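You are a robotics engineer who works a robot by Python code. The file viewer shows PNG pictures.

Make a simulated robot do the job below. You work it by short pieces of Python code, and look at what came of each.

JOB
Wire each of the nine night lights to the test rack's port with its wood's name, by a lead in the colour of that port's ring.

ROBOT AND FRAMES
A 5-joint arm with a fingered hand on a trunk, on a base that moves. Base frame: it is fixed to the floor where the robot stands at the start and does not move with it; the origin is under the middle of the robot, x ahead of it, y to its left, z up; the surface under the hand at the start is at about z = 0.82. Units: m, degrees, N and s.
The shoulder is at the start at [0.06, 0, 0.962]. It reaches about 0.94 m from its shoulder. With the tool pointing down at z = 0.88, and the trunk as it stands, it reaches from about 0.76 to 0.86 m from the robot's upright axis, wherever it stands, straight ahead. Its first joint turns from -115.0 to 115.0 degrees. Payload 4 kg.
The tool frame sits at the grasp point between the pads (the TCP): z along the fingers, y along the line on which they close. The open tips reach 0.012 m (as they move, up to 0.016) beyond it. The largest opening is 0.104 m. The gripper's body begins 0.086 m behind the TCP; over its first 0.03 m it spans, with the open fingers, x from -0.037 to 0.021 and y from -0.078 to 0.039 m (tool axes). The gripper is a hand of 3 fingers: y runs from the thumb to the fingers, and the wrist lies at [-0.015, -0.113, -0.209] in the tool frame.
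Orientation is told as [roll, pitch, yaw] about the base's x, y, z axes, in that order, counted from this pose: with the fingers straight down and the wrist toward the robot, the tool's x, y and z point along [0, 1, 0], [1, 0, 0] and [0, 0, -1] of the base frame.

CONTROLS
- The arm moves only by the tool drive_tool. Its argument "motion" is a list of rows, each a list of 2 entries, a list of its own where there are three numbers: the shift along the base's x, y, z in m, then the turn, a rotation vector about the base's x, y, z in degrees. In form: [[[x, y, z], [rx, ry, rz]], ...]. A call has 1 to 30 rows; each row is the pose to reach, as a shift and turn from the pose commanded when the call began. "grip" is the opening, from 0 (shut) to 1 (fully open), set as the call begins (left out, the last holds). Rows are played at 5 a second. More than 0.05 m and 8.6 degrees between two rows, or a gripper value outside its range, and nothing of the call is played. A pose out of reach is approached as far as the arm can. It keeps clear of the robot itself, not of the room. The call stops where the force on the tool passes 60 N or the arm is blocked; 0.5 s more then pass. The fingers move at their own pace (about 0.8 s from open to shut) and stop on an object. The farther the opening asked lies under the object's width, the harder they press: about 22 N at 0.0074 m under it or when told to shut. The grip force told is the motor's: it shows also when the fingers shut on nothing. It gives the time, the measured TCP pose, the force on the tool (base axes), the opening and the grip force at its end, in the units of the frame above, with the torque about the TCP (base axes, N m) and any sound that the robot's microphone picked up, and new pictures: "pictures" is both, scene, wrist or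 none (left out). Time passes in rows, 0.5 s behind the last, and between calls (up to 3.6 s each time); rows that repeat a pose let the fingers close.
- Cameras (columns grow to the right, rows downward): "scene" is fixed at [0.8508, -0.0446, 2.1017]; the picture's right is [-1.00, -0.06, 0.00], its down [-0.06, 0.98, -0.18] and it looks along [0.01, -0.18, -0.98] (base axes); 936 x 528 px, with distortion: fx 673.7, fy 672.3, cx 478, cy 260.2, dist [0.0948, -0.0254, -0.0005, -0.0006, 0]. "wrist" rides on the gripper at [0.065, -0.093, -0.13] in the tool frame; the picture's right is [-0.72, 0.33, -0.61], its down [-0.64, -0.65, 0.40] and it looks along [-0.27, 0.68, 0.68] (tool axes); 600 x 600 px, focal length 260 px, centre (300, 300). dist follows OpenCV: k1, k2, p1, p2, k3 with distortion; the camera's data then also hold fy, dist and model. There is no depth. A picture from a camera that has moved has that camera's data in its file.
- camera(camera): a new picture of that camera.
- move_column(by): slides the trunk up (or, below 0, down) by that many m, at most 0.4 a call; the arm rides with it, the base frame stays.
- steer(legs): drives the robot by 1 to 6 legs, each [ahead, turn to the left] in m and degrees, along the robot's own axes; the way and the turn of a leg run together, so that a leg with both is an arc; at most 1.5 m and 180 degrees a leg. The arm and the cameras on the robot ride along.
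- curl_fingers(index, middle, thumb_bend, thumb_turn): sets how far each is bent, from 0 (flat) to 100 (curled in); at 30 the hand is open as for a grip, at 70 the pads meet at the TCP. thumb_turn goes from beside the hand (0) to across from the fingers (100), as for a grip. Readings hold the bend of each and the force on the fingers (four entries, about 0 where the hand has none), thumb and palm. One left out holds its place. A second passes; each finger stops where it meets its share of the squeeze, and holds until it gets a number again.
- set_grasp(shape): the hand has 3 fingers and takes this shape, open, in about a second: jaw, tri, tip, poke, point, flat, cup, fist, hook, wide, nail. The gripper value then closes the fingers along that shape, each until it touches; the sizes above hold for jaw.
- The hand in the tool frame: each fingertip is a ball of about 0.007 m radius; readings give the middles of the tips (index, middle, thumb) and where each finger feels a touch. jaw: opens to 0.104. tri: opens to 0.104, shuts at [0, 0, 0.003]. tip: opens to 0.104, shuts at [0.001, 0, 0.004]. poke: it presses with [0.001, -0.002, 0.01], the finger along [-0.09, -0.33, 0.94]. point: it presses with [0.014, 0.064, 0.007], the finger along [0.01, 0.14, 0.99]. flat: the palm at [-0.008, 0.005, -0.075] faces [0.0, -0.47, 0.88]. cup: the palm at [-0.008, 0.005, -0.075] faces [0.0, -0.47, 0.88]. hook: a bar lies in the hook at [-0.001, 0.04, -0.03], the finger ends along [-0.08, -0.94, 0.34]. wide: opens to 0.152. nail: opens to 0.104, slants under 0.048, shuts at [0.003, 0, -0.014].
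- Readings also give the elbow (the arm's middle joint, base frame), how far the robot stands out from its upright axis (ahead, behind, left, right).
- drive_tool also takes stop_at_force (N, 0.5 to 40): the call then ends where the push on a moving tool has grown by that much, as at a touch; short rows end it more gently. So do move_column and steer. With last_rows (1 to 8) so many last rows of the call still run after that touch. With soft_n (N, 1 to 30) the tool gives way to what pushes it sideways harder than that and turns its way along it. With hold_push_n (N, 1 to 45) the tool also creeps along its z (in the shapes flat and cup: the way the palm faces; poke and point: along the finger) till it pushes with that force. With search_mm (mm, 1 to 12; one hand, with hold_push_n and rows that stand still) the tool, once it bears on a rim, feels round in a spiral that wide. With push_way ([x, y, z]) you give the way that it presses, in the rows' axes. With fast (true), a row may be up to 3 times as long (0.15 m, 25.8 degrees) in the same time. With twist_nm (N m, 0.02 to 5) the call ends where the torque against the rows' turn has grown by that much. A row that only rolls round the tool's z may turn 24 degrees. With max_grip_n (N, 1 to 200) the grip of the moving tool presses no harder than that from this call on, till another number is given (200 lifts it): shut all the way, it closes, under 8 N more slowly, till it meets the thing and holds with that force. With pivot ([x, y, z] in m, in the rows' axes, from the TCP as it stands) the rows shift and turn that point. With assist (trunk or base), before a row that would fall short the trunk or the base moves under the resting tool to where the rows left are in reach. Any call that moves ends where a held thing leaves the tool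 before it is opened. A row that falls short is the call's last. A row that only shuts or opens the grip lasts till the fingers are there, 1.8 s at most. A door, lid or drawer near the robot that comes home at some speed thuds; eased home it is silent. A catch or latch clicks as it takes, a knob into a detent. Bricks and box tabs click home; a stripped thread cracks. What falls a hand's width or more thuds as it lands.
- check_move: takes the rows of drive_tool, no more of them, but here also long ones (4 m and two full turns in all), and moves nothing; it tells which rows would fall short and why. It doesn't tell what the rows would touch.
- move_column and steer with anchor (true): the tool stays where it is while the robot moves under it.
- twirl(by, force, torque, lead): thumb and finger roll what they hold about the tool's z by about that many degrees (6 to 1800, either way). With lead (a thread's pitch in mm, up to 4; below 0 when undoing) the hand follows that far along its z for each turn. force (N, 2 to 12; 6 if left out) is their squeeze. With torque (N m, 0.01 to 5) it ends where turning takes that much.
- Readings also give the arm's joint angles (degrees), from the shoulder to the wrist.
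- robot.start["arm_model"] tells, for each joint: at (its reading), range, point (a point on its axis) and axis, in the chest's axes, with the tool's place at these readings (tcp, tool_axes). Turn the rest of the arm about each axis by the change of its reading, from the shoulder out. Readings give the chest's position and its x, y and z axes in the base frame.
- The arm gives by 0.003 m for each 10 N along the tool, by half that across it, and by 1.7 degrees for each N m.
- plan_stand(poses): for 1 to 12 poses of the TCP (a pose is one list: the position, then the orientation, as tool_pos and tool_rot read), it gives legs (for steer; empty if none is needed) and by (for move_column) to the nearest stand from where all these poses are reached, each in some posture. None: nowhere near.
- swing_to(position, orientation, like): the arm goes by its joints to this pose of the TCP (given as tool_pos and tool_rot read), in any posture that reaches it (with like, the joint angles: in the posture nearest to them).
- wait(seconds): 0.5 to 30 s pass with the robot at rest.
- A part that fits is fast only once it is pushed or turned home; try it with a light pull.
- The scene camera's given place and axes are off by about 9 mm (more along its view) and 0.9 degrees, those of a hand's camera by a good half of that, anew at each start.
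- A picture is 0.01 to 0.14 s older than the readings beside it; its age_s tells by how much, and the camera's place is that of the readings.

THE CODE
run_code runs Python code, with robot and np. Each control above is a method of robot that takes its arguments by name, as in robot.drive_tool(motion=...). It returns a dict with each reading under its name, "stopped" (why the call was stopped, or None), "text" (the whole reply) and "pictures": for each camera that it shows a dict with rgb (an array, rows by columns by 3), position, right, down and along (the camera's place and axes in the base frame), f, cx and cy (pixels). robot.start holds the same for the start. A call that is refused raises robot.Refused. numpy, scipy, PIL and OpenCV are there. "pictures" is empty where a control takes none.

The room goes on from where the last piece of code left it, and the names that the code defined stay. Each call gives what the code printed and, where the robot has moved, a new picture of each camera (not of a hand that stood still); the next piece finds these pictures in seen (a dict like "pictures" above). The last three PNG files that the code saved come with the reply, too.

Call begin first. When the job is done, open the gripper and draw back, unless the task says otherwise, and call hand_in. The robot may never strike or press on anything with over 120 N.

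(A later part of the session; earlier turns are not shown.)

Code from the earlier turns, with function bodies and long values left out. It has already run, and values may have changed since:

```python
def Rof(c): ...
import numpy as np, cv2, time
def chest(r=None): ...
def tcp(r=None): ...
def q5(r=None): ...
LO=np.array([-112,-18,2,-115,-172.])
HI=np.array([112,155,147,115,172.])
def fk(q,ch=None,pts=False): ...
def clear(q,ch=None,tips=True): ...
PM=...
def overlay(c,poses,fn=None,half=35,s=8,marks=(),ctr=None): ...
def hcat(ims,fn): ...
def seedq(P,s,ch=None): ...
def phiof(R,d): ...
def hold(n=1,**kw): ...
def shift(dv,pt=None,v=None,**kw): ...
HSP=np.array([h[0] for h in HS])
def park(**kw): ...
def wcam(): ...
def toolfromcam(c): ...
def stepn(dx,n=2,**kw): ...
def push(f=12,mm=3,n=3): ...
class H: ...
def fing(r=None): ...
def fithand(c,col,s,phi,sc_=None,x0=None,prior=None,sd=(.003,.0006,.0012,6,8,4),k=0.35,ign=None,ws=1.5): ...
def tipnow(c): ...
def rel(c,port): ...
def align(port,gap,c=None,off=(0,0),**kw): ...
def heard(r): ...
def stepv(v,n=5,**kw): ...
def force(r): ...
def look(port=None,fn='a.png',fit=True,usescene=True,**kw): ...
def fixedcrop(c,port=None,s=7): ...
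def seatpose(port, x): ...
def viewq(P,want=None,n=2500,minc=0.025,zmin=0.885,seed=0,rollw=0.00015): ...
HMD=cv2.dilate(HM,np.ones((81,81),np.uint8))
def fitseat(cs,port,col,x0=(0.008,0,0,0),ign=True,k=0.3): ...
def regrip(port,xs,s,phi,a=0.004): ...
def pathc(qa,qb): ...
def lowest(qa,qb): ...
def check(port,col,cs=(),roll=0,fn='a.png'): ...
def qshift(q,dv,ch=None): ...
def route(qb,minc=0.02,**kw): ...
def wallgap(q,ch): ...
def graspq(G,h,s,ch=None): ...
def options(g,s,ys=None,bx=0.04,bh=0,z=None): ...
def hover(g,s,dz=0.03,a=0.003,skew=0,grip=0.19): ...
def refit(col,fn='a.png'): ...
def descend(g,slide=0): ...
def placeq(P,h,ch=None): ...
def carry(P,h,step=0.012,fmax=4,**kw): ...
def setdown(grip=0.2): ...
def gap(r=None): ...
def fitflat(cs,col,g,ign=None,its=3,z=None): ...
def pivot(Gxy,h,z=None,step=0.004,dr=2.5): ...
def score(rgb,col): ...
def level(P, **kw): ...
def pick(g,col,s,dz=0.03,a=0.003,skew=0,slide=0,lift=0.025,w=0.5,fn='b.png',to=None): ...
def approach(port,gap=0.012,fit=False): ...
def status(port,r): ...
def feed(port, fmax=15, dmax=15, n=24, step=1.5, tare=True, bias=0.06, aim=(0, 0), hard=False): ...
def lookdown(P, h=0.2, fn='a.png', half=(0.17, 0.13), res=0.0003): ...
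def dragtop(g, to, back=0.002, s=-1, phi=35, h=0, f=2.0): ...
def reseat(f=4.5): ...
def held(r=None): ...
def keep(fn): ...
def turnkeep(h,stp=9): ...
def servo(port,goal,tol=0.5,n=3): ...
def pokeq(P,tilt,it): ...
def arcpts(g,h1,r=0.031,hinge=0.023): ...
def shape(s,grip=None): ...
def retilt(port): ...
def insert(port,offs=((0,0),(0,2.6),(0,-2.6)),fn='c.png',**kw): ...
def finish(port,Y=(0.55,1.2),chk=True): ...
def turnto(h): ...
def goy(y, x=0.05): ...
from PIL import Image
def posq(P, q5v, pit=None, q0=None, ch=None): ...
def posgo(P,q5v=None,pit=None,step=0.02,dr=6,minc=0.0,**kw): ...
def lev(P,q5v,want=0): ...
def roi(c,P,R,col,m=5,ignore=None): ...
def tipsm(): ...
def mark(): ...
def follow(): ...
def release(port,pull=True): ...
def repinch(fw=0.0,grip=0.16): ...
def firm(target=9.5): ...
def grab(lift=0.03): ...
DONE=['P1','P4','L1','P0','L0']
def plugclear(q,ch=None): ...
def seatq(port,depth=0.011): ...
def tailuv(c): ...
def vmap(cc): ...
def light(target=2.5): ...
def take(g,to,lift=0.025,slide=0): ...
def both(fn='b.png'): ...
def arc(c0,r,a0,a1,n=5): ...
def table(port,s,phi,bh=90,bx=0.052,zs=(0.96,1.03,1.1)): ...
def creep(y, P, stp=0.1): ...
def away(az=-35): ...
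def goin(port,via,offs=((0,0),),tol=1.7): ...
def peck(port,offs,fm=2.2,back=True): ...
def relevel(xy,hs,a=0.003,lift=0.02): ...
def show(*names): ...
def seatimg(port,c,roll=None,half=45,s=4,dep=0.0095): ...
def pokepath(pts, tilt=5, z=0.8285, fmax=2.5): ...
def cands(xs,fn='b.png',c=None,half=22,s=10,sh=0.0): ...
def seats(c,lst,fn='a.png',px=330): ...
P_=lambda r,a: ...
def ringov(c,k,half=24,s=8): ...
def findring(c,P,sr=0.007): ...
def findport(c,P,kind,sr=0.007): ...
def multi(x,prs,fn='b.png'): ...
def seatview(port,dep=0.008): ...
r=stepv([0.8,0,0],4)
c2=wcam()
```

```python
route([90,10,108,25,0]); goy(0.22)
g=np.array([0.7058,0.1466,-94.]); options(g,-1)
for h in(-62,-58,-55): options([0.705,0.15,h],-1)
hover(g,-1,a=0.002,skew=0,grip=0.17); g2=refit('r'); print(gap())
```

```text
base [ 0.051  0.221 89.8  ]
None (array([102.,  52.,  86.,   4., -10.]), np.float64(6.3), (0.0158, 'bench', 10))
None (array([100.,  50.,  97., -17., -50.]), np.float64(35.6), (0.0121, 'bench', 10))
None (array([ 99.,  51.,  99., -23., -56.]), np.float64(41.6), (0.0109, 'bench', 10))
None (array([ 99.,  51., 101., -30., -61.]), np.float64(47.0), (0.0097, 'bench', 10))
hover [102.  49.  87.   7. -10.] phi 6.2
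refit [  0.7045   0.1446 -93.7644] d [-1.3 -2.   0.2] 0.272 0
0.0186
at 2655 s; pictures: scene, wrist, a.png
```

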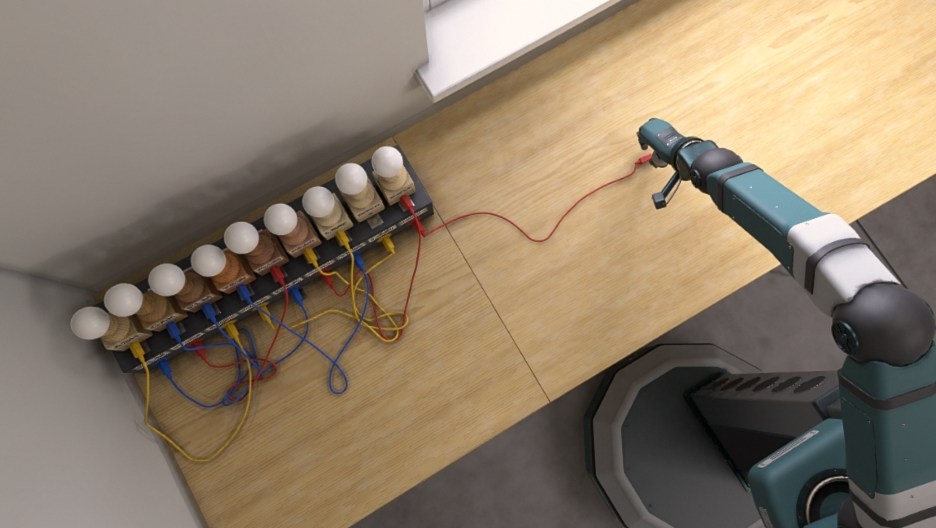

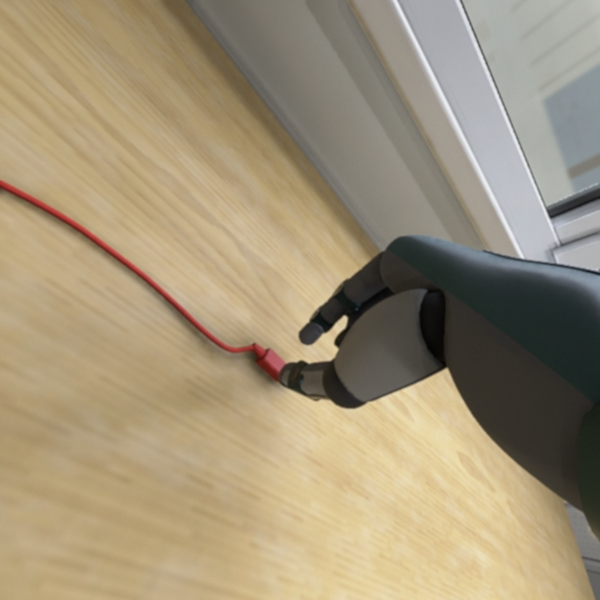

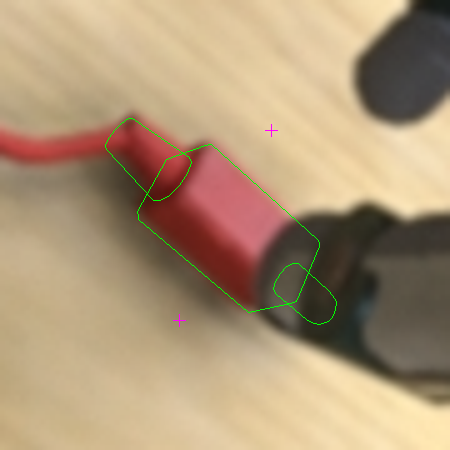

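```python
g=np.array([0.7046,0.1448,-94.]); H.col='r'
print(descend(g)); light()
for xy,h in(((0.707,0.149),-82),((0.709,0.153),-70),((0.711,0.156),-61),((0.712,0.158),-55)): pivot(xy,h,z=0.8298)
H.x=np.array([.003,0,0,0,0,0.]); repinch(fw=0.001,grip=0.15); H.x[0]=0.003
ok=grab(0.02); firm(9.5); H.xp=H.x.copy(); hold(2); cB=wcam(); sB=scene(); multi(H.x,[(cB,sB)]); print(H.phi,H.x,cB['ob']); fing()
```

```text
down k 4 err along,left,up [-0.8  1.2  0.8] [0.7, 0.0, 0.0, 0.1, 1.7, 0.0]
0.0008187081080794911
  w 0.0084 g 3.5 ff 3.1 5.1 tips [0.0008, 0.012, 0.004] [0.0003, -0.012, 0.0029] touch [[0.0013, 0.0072, 0.0052], None, [0.0012, -0.0101, 0.007]] F [-0.4  0.3  2.5]
pivot phi 15.5 [0.7085 0.1483 0.8298]
  w 0.0088 g 3.4 ff 3.1 3.1 tips [0.0008, 0.012, 0.004] [0.0003, -0.012, 0.0029] touch [[0.001, 0.0073, 0.0041], None, [0.0002, -0.0055, 0.0026]] F [-0.3 -0.3  0.4]
pivot phi 25.7 [0.7071 0.1534 0.8298]
  w 0.0089 g 3.1 ff 3.2 3.2 tips [0.0008, 0.012, 0.004] [-0.0013, -0.0116, 0.0029] touch [[0.0014, 0.007, 0.0032], None, [-0.0008, -0.0052, 0.003]] F [ 0.3 -0.1  0.3]
pivot phi 36.4 [0.7121 0.1556 0.8309]
  w 0.0089 g 2.7 ff 3.0 3.5 tips [0.0008, 0.012, 0.004] [-0.0013, -0.0116, 0.0029] touch [[0.0014, 0.0055, 0.0034], None, [-0.001, -0.0046, 0.003]] F [-0.8 -0.2  1.3]
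pivot phi 45.5 [0.7118 0.1588 0.8291]
  w 0.0093 g 3.0 ff 1.3 1.4 tips [0.0003, 0.0095, 0.0032] [-0.0003, -0.0092, 0.0019] touch [[0.0006, 0.0064, 0.0033], None, [0.0005, -0.0057, 0.0016]] F [0.2 0.1 0. ]
repinch 3 [0.7117 0.158  0.8277]
  w 0.0063 g 9.6 ff 9.4 9.4 tips [0.0008, 0.0113, 0.0045] [0.0004, -0.0113, 0.0028] touch [[0.0009, 0.0068, 0.0046], None, [0.0, -0.0052, 0.003]] F [ 0.2 -0.1  0.8]
45.49982546485957 [ 0.003   0.     -0.0006  0.      0.      0.    ] []
  w 0.0046 g 8.5 ff 9.1 8.9 tips [0.0007, 0.0111, 0.0057] [0.0007, -0.0102, 0.0034] touch [[0.0012, 0.0072, 0.0041], None, [-0.0008, -0.0056, 0.0029]] F [0.4 0.2 0.3]
at 2679 s; pictures: scene, wrist, b.png
```

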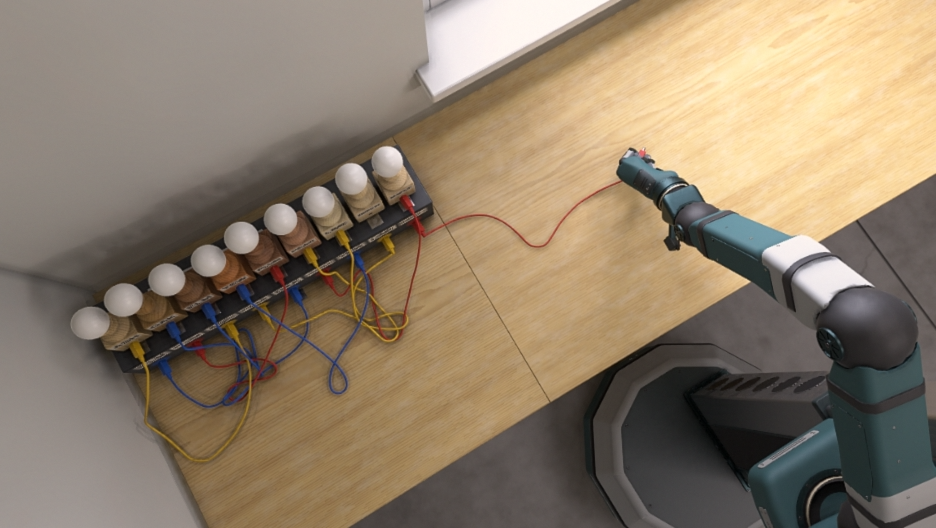

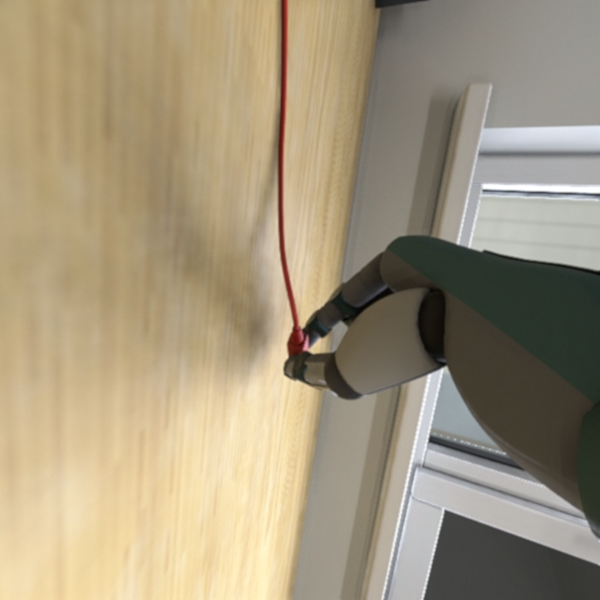

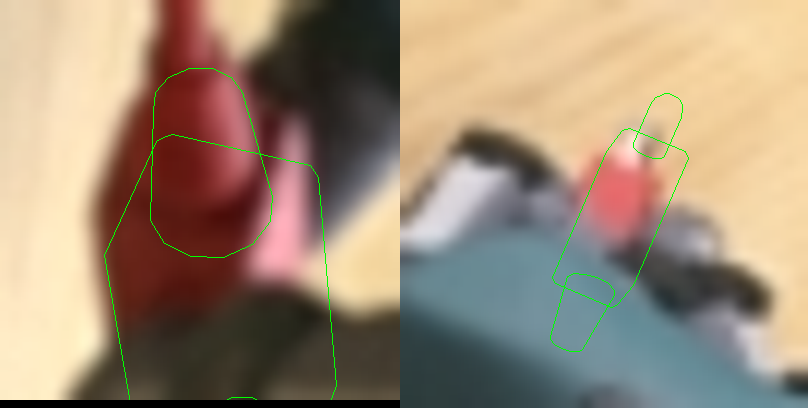

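```python
H.x[0]=-0.0012; repinch(fw=-0.0042,grip=0.15)
ok=grab(0.02); firm(9.5); H.xp=H.x.copy(); hold(2); cB=wcam(); sB=scene(); multi(H.x,[(cB,sB)]); print(H.phi,H.x,cB['ob']); fing()
```

```text
repinch 6 [0.7076 0.1605 0.8284]
  w 0.0076 g 9.9 ff 9.5 9.6 tips [0.0012, 0.0102, 0.0036] [0.0002, -0.012, 0.0035] touch [[0.0009, 0.0067, 0.0035], None, [0.0001, -0.0057, 0.0029]] F [0.1 0.1 0.1]
45.39982577107287 [ 0.003   0.     -0.0013  0.      0.      0.    ] []
  w 0.0081 g 9.8 ff 9.7 9.6 tips [0.0017, 0.0098, 0.0041] [0.0005, -0.013, 0.002] touch [[0.0004, 0.0063, 0.0044], None, [-0.0005, -0.0056, 0.0027]] F [-0.2 -0.2 -0.3]
at 2697 s; pictures: scene, wrist, b.png
```

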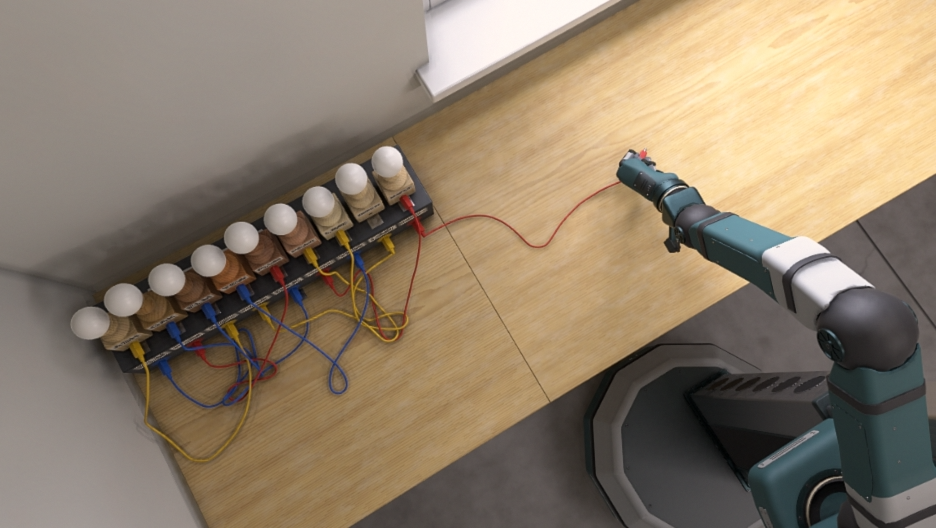

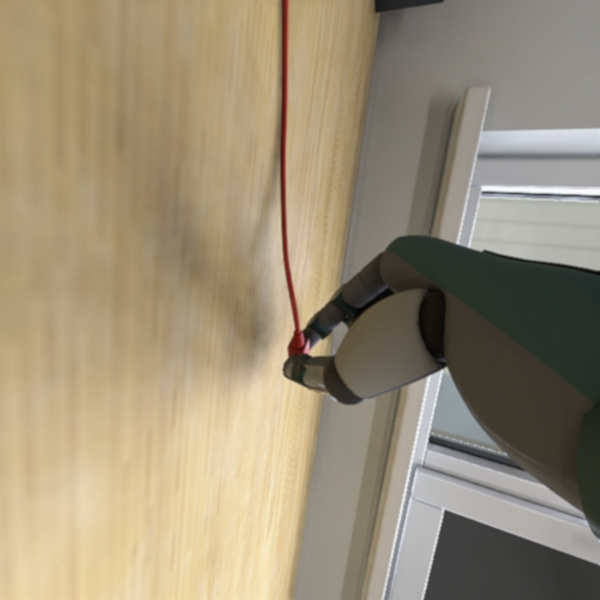

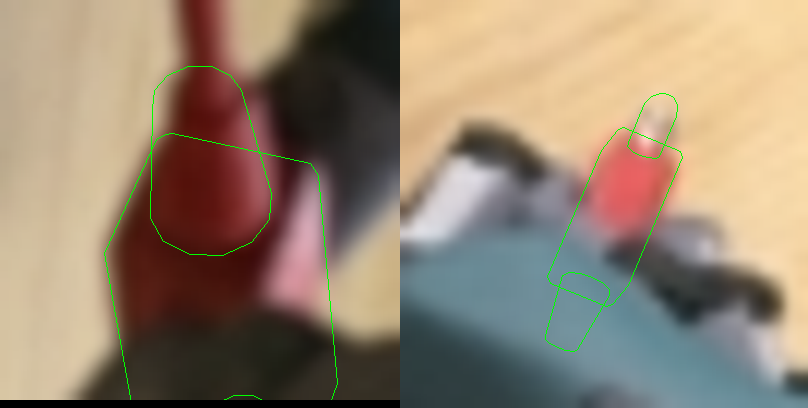

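```python
H.x=np.array([.003,-.0003,-.0011,0,2.5,0.]); H.xp=H.x.copy()
posgo([0.68,0.20,0.93],step=0.012); posgo([0.60,0.29,1.0],step=0.012)
creep(0.455,[0.58,0.42,1.02],stp=0.12)
posgo([0.60,0.55,1.0],step=0.012); posgo([0.68,0.64,0.97],step=0.01); posgo([0.75,0.68,0.98],step=0.01); posgo([0.74,0.655,0.95],step=0.01); hold(2)
cB=wcam(); sB=scene()
carry([0.79,0.663,0.94],-2,step=0.008); hold(2); cA=wcam(); sA=scene(); print(cB['ob'],cA['ob']); fing(); seatq('L7')
multi(H.x,[(cB,sB),(cA,sA)])
```

```text
at [0.68  0.2   0.931] heading -52 pitch -3 roll 0 F [ 0.1 -0.2  0. ] True
at [0.601 0.291 0.999] heading -43 pitch -3 roll 0 F [-0.2  0.2 -0.8] True
at [0.581 0.362 1.022] heading -35 pitch -3 roll 0 F [-0.  -0.7  0.2] True
at [0.579 0.361 1.019] heading -48 pitch -3 roll 0 F [ 0.7 -0.1 -0.4] True
base [ 0.05   0.455 90.125] True
at [0.6   0.549 0.999] heading -40 pitch -2 roll 0 F [ 0.1  0.2 -0.2] True
at [0.681 0.64  0.969] heading -33 pitch -3 roll -0 F [ 0.  -0.1  0.4] True
at [0.75  0.679 0.982] heading -32 pitch -3 roll 0 F [-0.3 -0.5 -0.5] True
at [0.74  0.654 0.95 ] heading -33 pitch -2 roll 0 F [0.5 0.2 0.2] True
carried F [-0.8 -0.6 -0.2] w 0.0055 
['P1', 'P2', 'P3', 'P4', 'P5', 'P6', 'P7', 'P8'] ['P1', 'P2', 'P7', 'P8']
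  w 0.0055 g 9.4 ff 8.8 8.9 tips [0.0017, 0.0111, 0.0051] [-0.0001, -0.0114, 0.0034] touch [[0.0011, 0.0067, 0.0035], None, [-0.0004, -0.0049, 0.0029]] F [ 0.3 -0.2 -0. ]
seat q [  77.   64.   48.   30. -106.] True (0.005, 'rack', 10) (0.0116, 'L6', 9)
at 2722 s; pictures: scene, wrist, b.png
```

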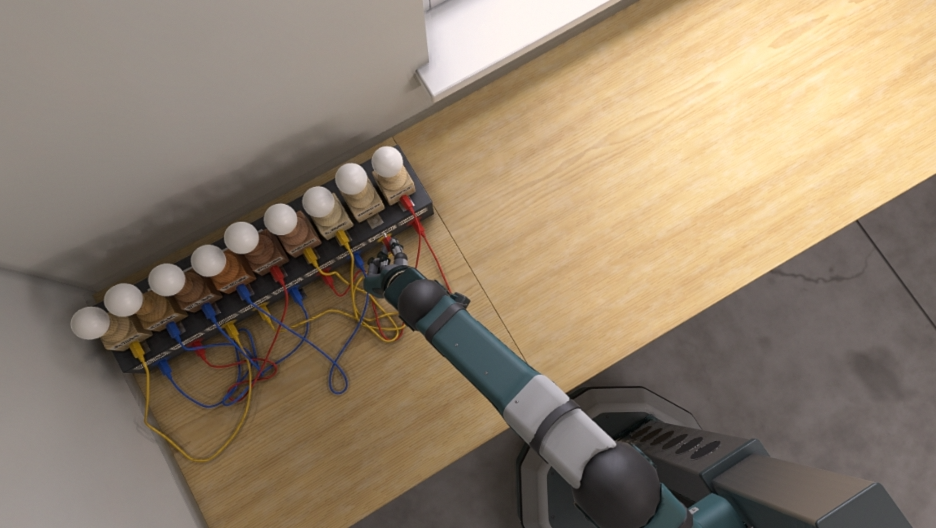

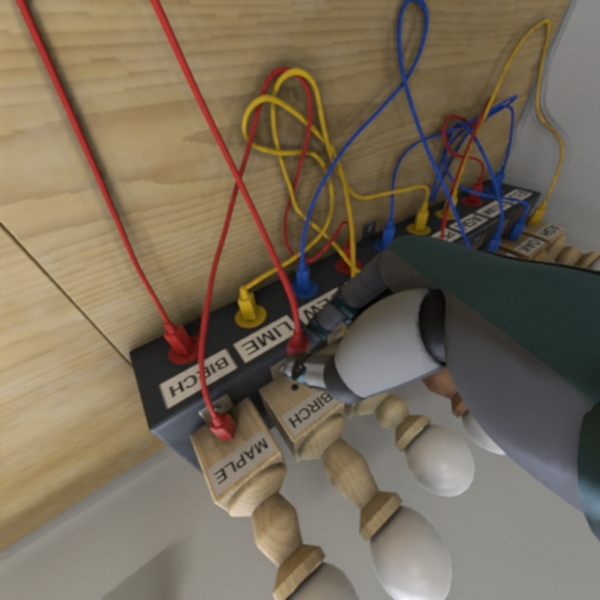

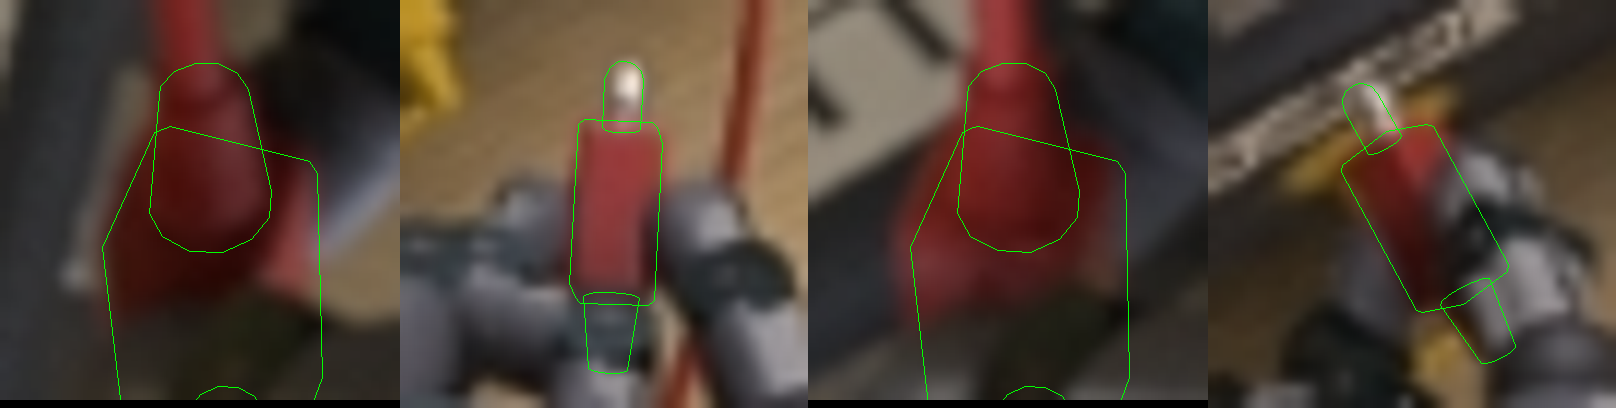

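```python
H.x=np.array([.0024,0,-.0019,0,1.5,-0.5]); H.xp=H.x.copy()
print(goin('L7',[([0.81,0.665,0.929],-1)]))
```

```text
carried F [-0.3  0.4 -0.1] w 0.0055 
at port q [  76.2   59.5   56.3   27.5 -104.9] roll 37
  w 0.0055 g 9.7 ff 8.8 8.8 tips [0.0017, 0.0111, 0.0051] [-0.0001, -0.0114, 0.0034] touch [[0.0014, 0.0062, 0.0034], None, [0.0001, -0.0047, 0.003]] F [0.6 0.8 0.3]
tail moved [-0.3 -0.7]
tip [-11.4  -0.    0.2] yaw,pitch [-0.1  0. ] ['P2', 'P3', 'P6', 'P7', 'P8']
seat q [  77.   65.   45.   33. -105.] True (0.0061, 'rack', 10) (0.011, 'L6', 9)
[ 0.5 -0.2] -1.6(0.3,0.1) F0.2(-0.2,0.0) t0.1,-0.1 | -0.1(0.6,0.1) F-0.3(-0.2,-0.0) t0.2,-0.1 | 0.7(0.5,-0.0) F-0.3(0.7,-0.4) t0.1,0.1 | 1.3(0.2,-0.3) F-0.9(0.5,-0.6) t-0.0,0.1 | 1.9(0.3,0.3) F-1.2(1.2,-0.5) t0.2,0.1 | 3.5(-0.7,0.6) F-1.1(-0.2,0.5) t-0.6,-0.7
4.3(0.3,-0.2) F-2.6(1.5,-1.2) | 5.4(-0.1,-0.2) F-4.7(1.6,-1.1) | 6.0(-0.0,-0.0) F-5.5(1.7,-1.2) | 6.7(0.3,-0.2) F-7.5(1.5,-0.4) | 7.5(0.4,-0.3) F-9.8(1.1,-0.2) | 10.2(-0.5,0.4) F-8.0(1.2,-0.3) {'heard': 'snap'} | 11.3(-0.6,0.3) F-8.7(0.8,0.1) | 11.7(-0.6,-0.1) F-12.5(1.0,1.8)
  w 0.0056 g 22.1 ff 21.1 22.0 tips [0.0011, 0.0084, 0.0048] [0.0009, -0.009, 0.0014] touch [[0.0017, 0.0083, 0.0044], None, [0.0007, -0.0039, 0.0024]] F [-12.6   1.2   1.6]
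SNAP
True
at 2745 s; pictures: scene, wrist, a.png, c.png
```

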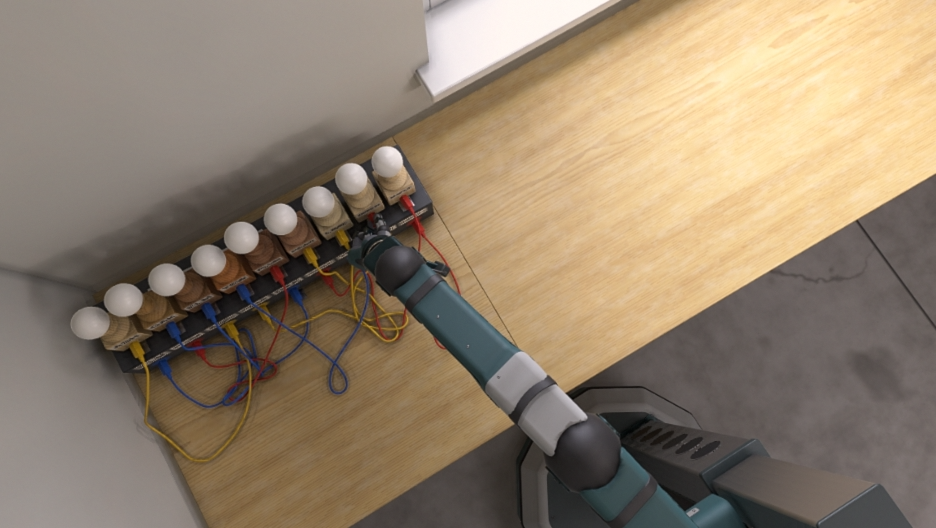

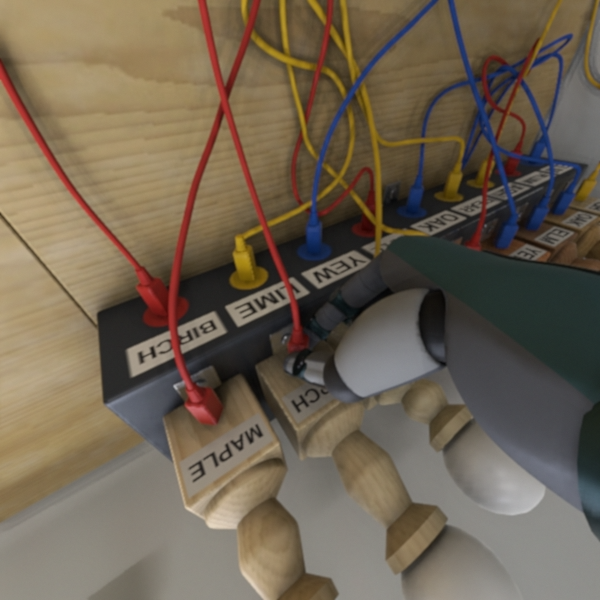

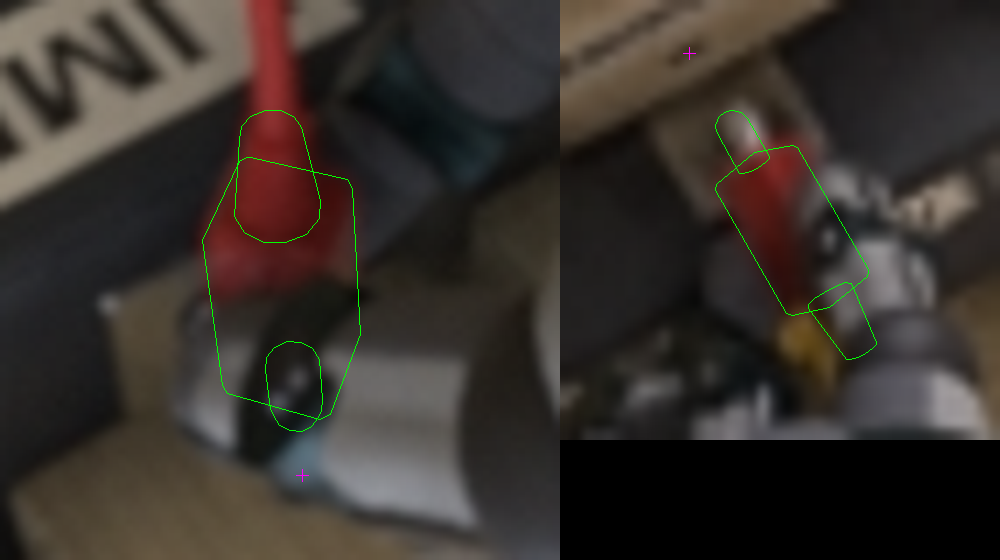

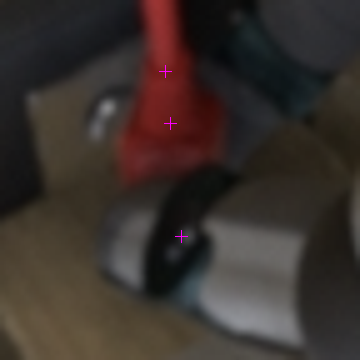

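```python
c1=release('L7'); DONE.append('L7'); print(len(set(DONE)))
def inspectq(keys,n=3000,seed=0,X=0.80,Z=1.04):
    rng=np.random.default_rng(seed); ch=chest(); best=(9,None); q0=q5(); C=np.array([PM[k]-d*NRM for k in keys for d in(0,0.035)]); Yc=C[:,1].mean(); s0=seedq(np.array([0.8,Yc,0.9]),1)
    for i in range(n):
        q=np.array([s0[0]+rng.uniform(-18,18),rng.uniform(5,60),rng.uniform(45,120),rng.uniform(-15,85),rng.uniform(-170,170)]) if i<n*0.6 or best[1] is None else best[1]+rng.normal(size=5)*[1,2,3,3,6]
        if np.any(q<LO+2) or np.any(q>HI-2): continue
        p,R=fk(q,ch)
        if p[2]<0.96: continue
        Qc=((C-p)@R-CT['position'])@Rof(CT).T
        if Qc[:,2].min()<0.04: continue
        uv=300+260*Qc[:,:2]/Qc[:,2:]; ui=np.clip(uv,0,599).astype(int); bad=(uv<25).any(1)|(uv>575).any(1)|(HMD[ui[:,1],ui[:,0]]>0)
        cost=np.linalg.norm(p+R@CT['position']-[X,Yc,Z])+0.05*bad.sum()+0.00005*abs(q[4]-q0[4])
        if cost<best[0] and clear(q,ch)[0]>0.03 and plugclear(q,ch)[0]>0.03 and (p+HSP@R.T)[:,2].min()>0.965: best=(cost,q)
    return best
cst,q=inspectq(['P6','P7','P8','L6','L7','L8']); print(cst,q.round(0)); route(q); hold(2); V1=wcam(); print(V1['ob'],V1['position'].round(3))
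Image.fromarray(V1['rgb']).resize((1200,1200),Image.BICUBIC).save('c.png')
seats(V1,[('P6',38),('P7',35),('P8',-33)],'a.png',px=450); seats(V1,[('L6',44),('L7',-37),('L8',-40)],'b.png',px=450)
```

```text
light pull [2.4 0.5 1.5] {}
18
0.09807898658511413 [  69.   59.   49.   41. -162.]
[] [0.738 0.689 1.108]
at 2755 s; pictures: scene, wrist, c.png, a.png, b.png
```

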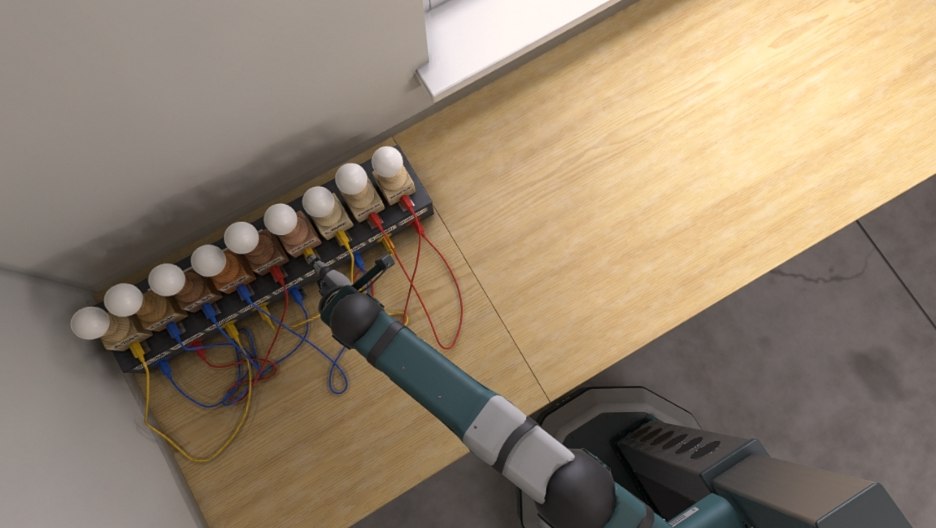

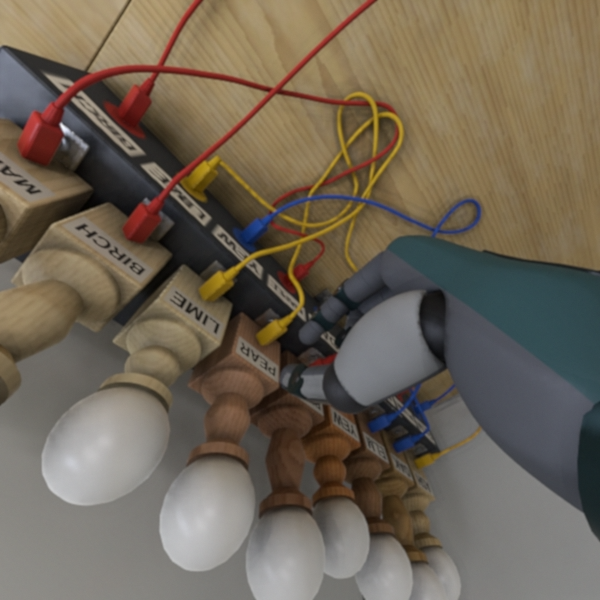

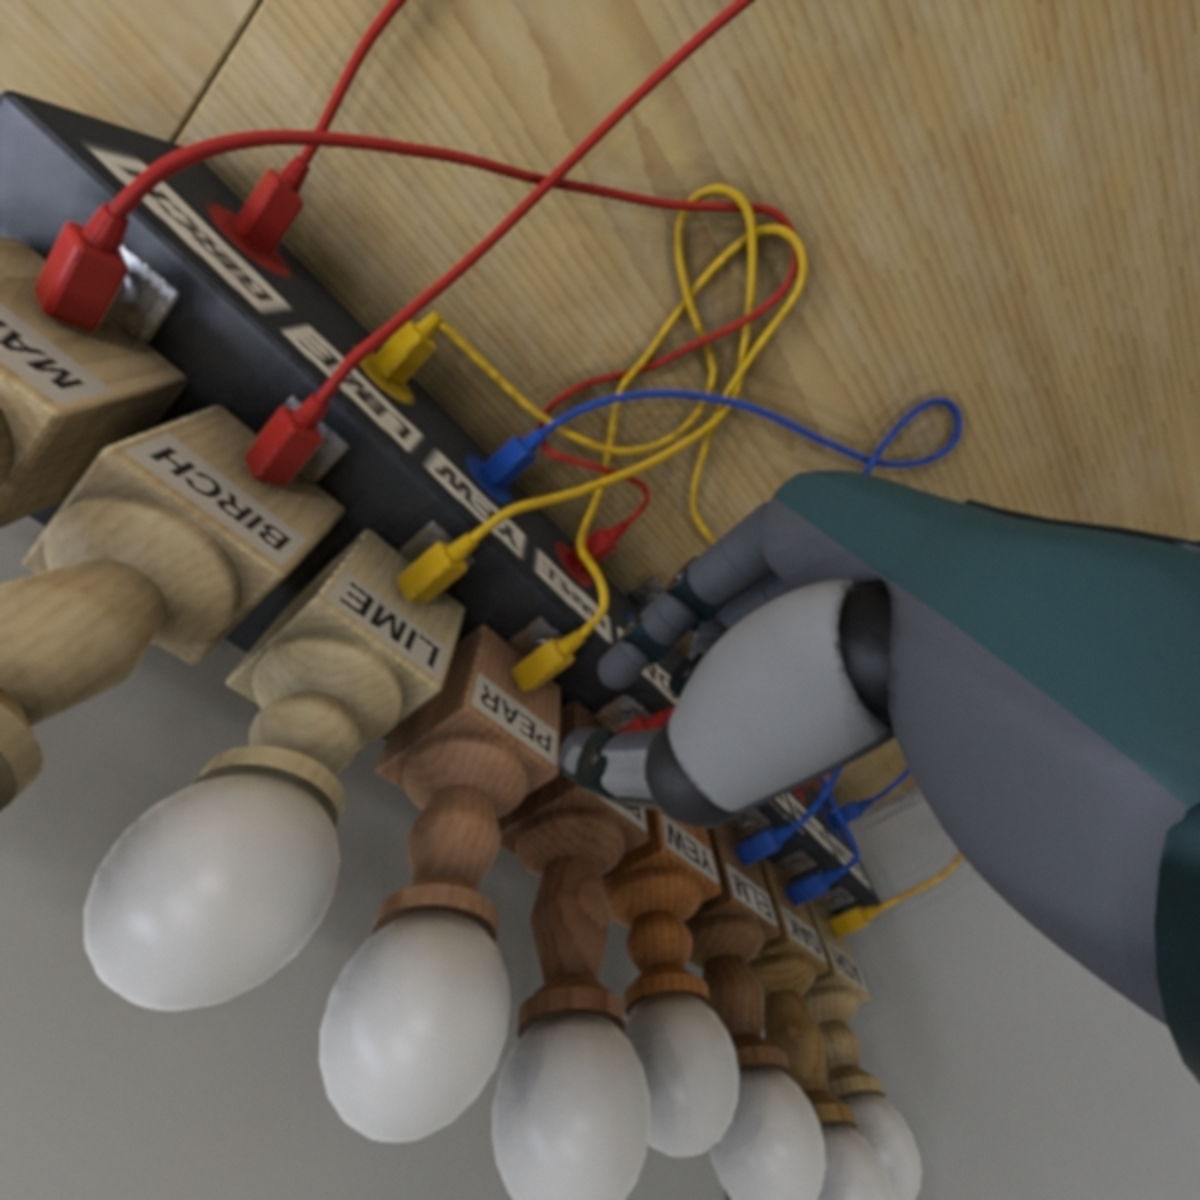

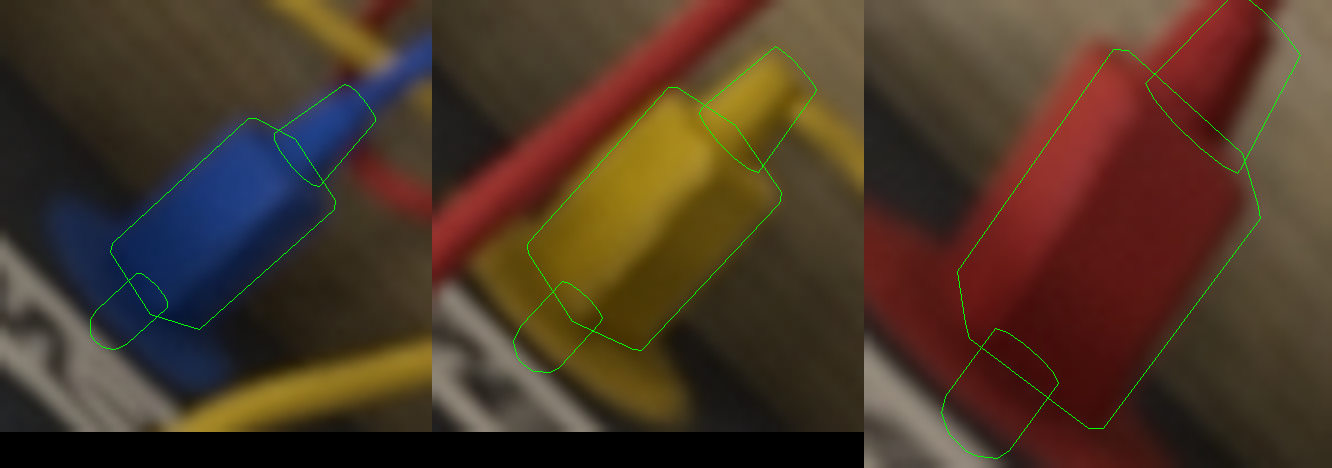

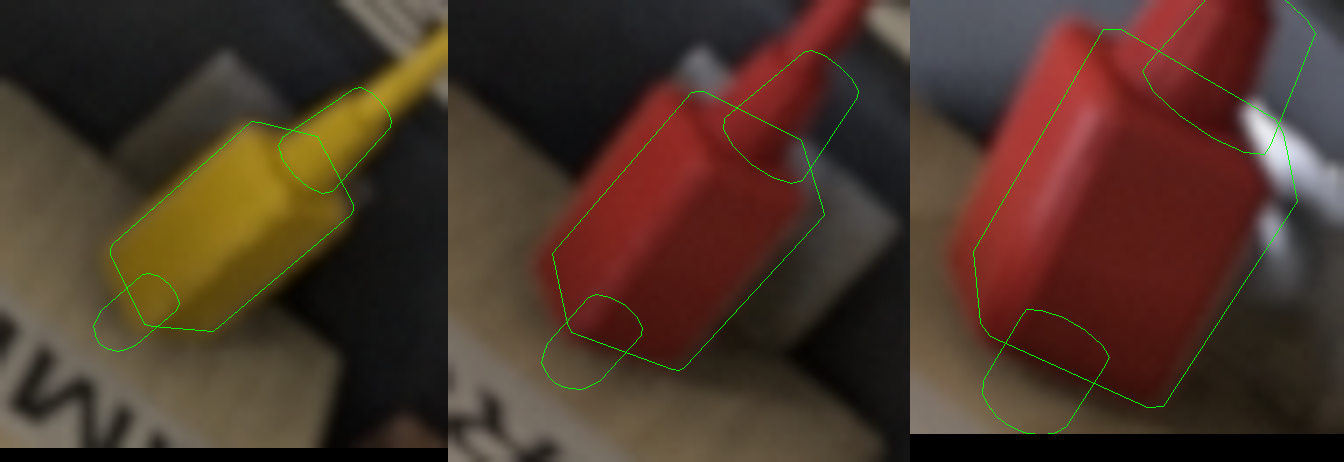

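```python
route([90,8,108,25,-60]); goy(0.79)
cst,q=inspectq(['P3','P4','P5','L3','L4','L5']); print(cst,q.round(0)); route(q); hold(2); V2=wcam(); print(V2['ob'],V2['position'].round(3))
Image.fromarray(V2['rgb']).resize((1200,1200),Image.BICUBIC).save('c.png')
seats(V2,[('P3',-31),('P4',35),('P5',-31)],'a.png',px=450); seats(V2,[('L3',-37),('L4',-36),('L5',-36)],'b.png',px=450)
```

```text
base [ 0.048  0.789 90.645]
0.09990535921618492 [ 92.  54.  53.  76. 107.]
[] [0.78  0.844 1.127]
at 2767 s; pictures: scene, wrist, c.png, a.png, b.png
```

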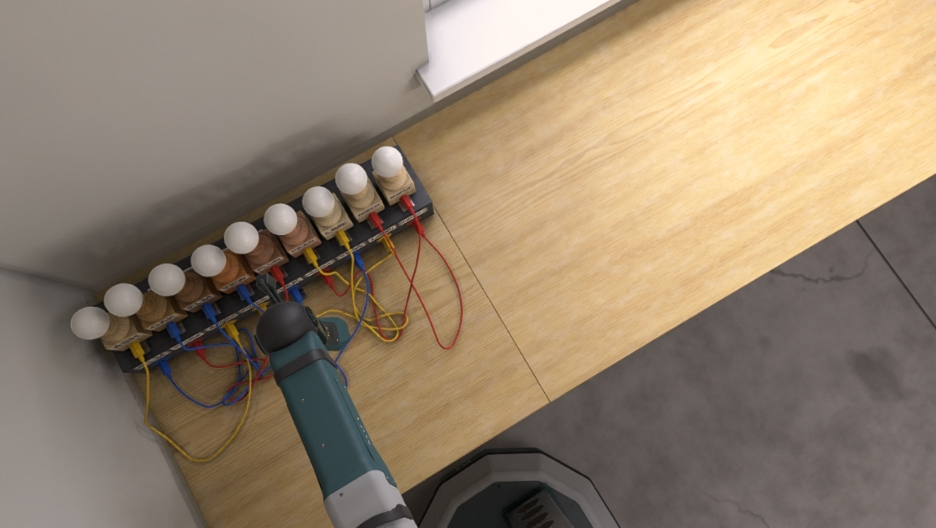

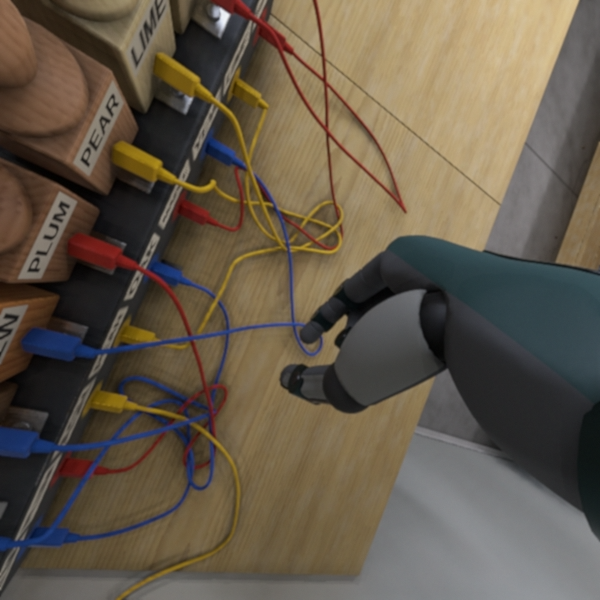

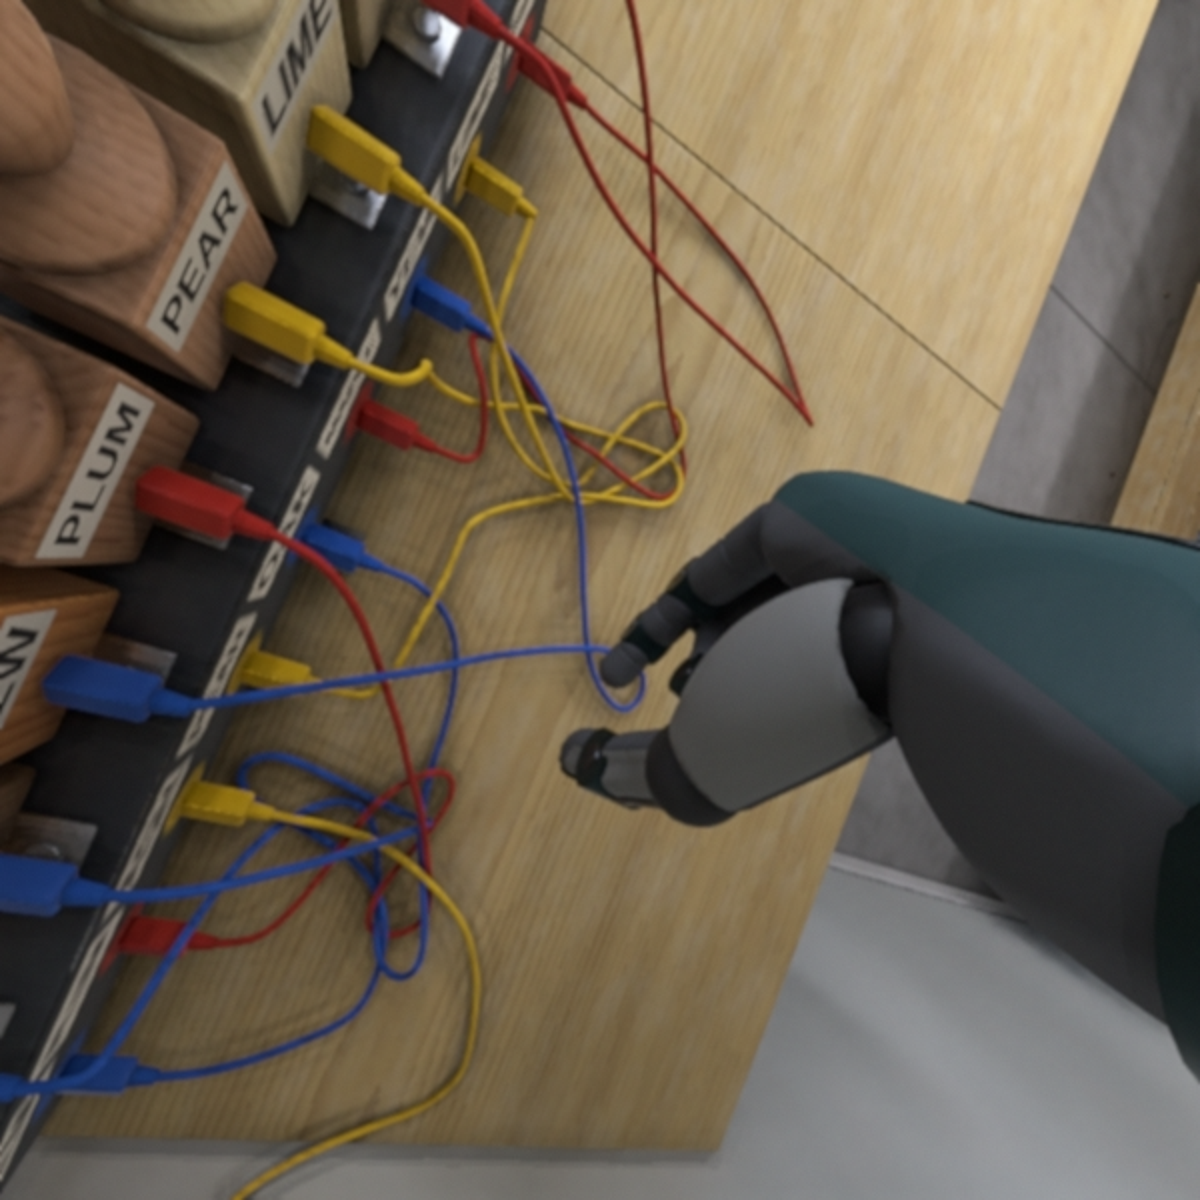

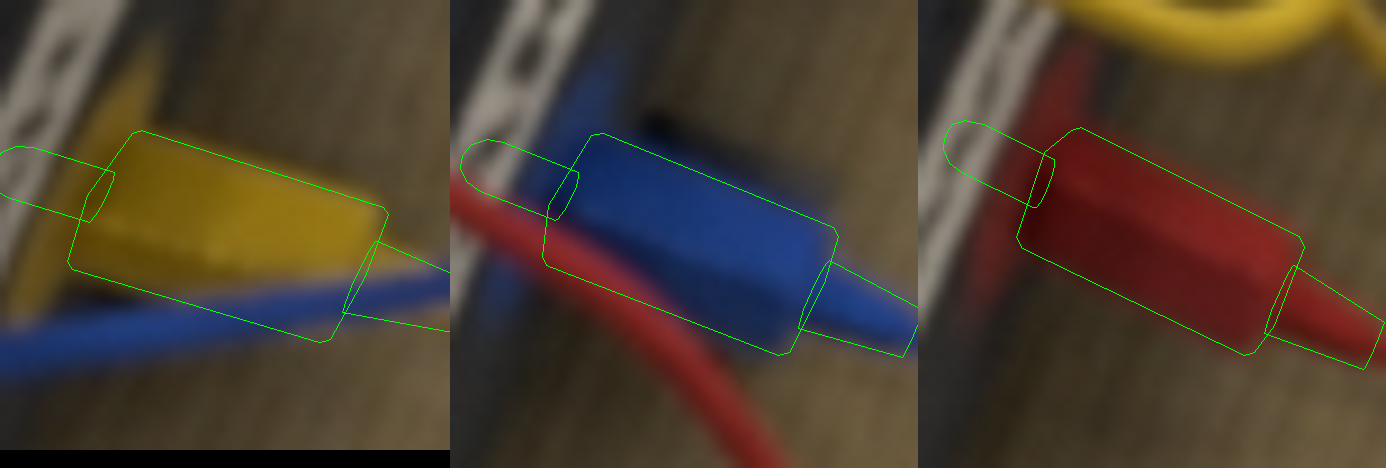

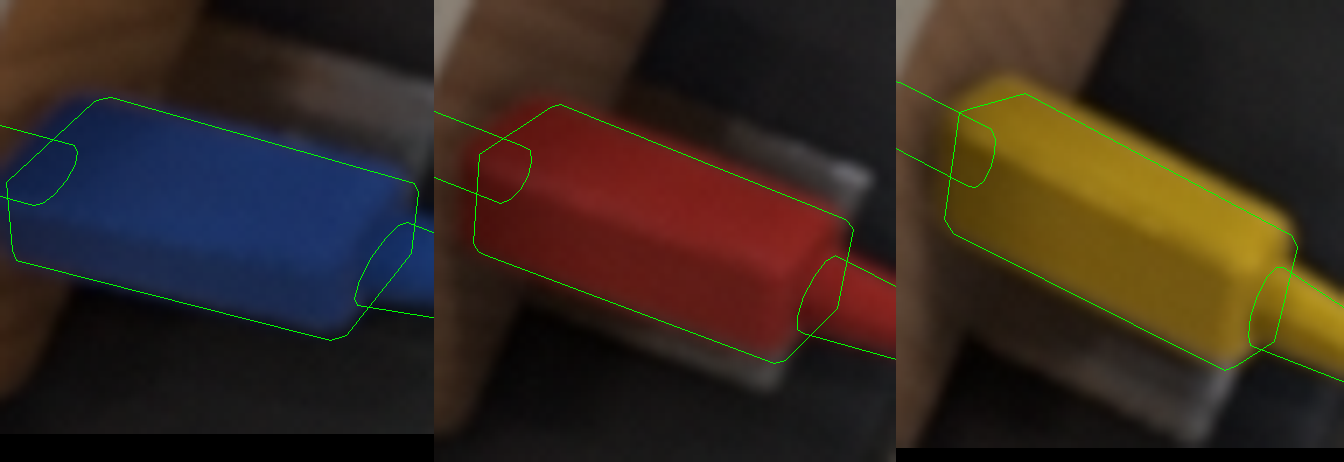

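```python
cst,q=inspectq(['P0','P1','P2','L0','L1','L2'],X=0.77); print(cst,q.round(0),clear(q)); route(q); hold(2); V3=wcam(); print(V3['ob'],V3['position'].round(3))
Image.fromarray(V3['rgb']).resize((1200,1200),Image.BICUBIC).save('c.png')
seats(V3,[('P0',-31),('P1',35),('P2',-31)],'a.png',px=450); seats(V3,[('L0',-37),('L1',-36),('L2',-36)],'b.png',px=450)
```

```text
0.09419636357533911 [ 75.  54.  52.  73. 117.] (0.0866, 'lights', 0)
[] [0.765 1.039 1.136]
at 2769 s; pictures: scene, wrist, c.png, a.png, b.png
```

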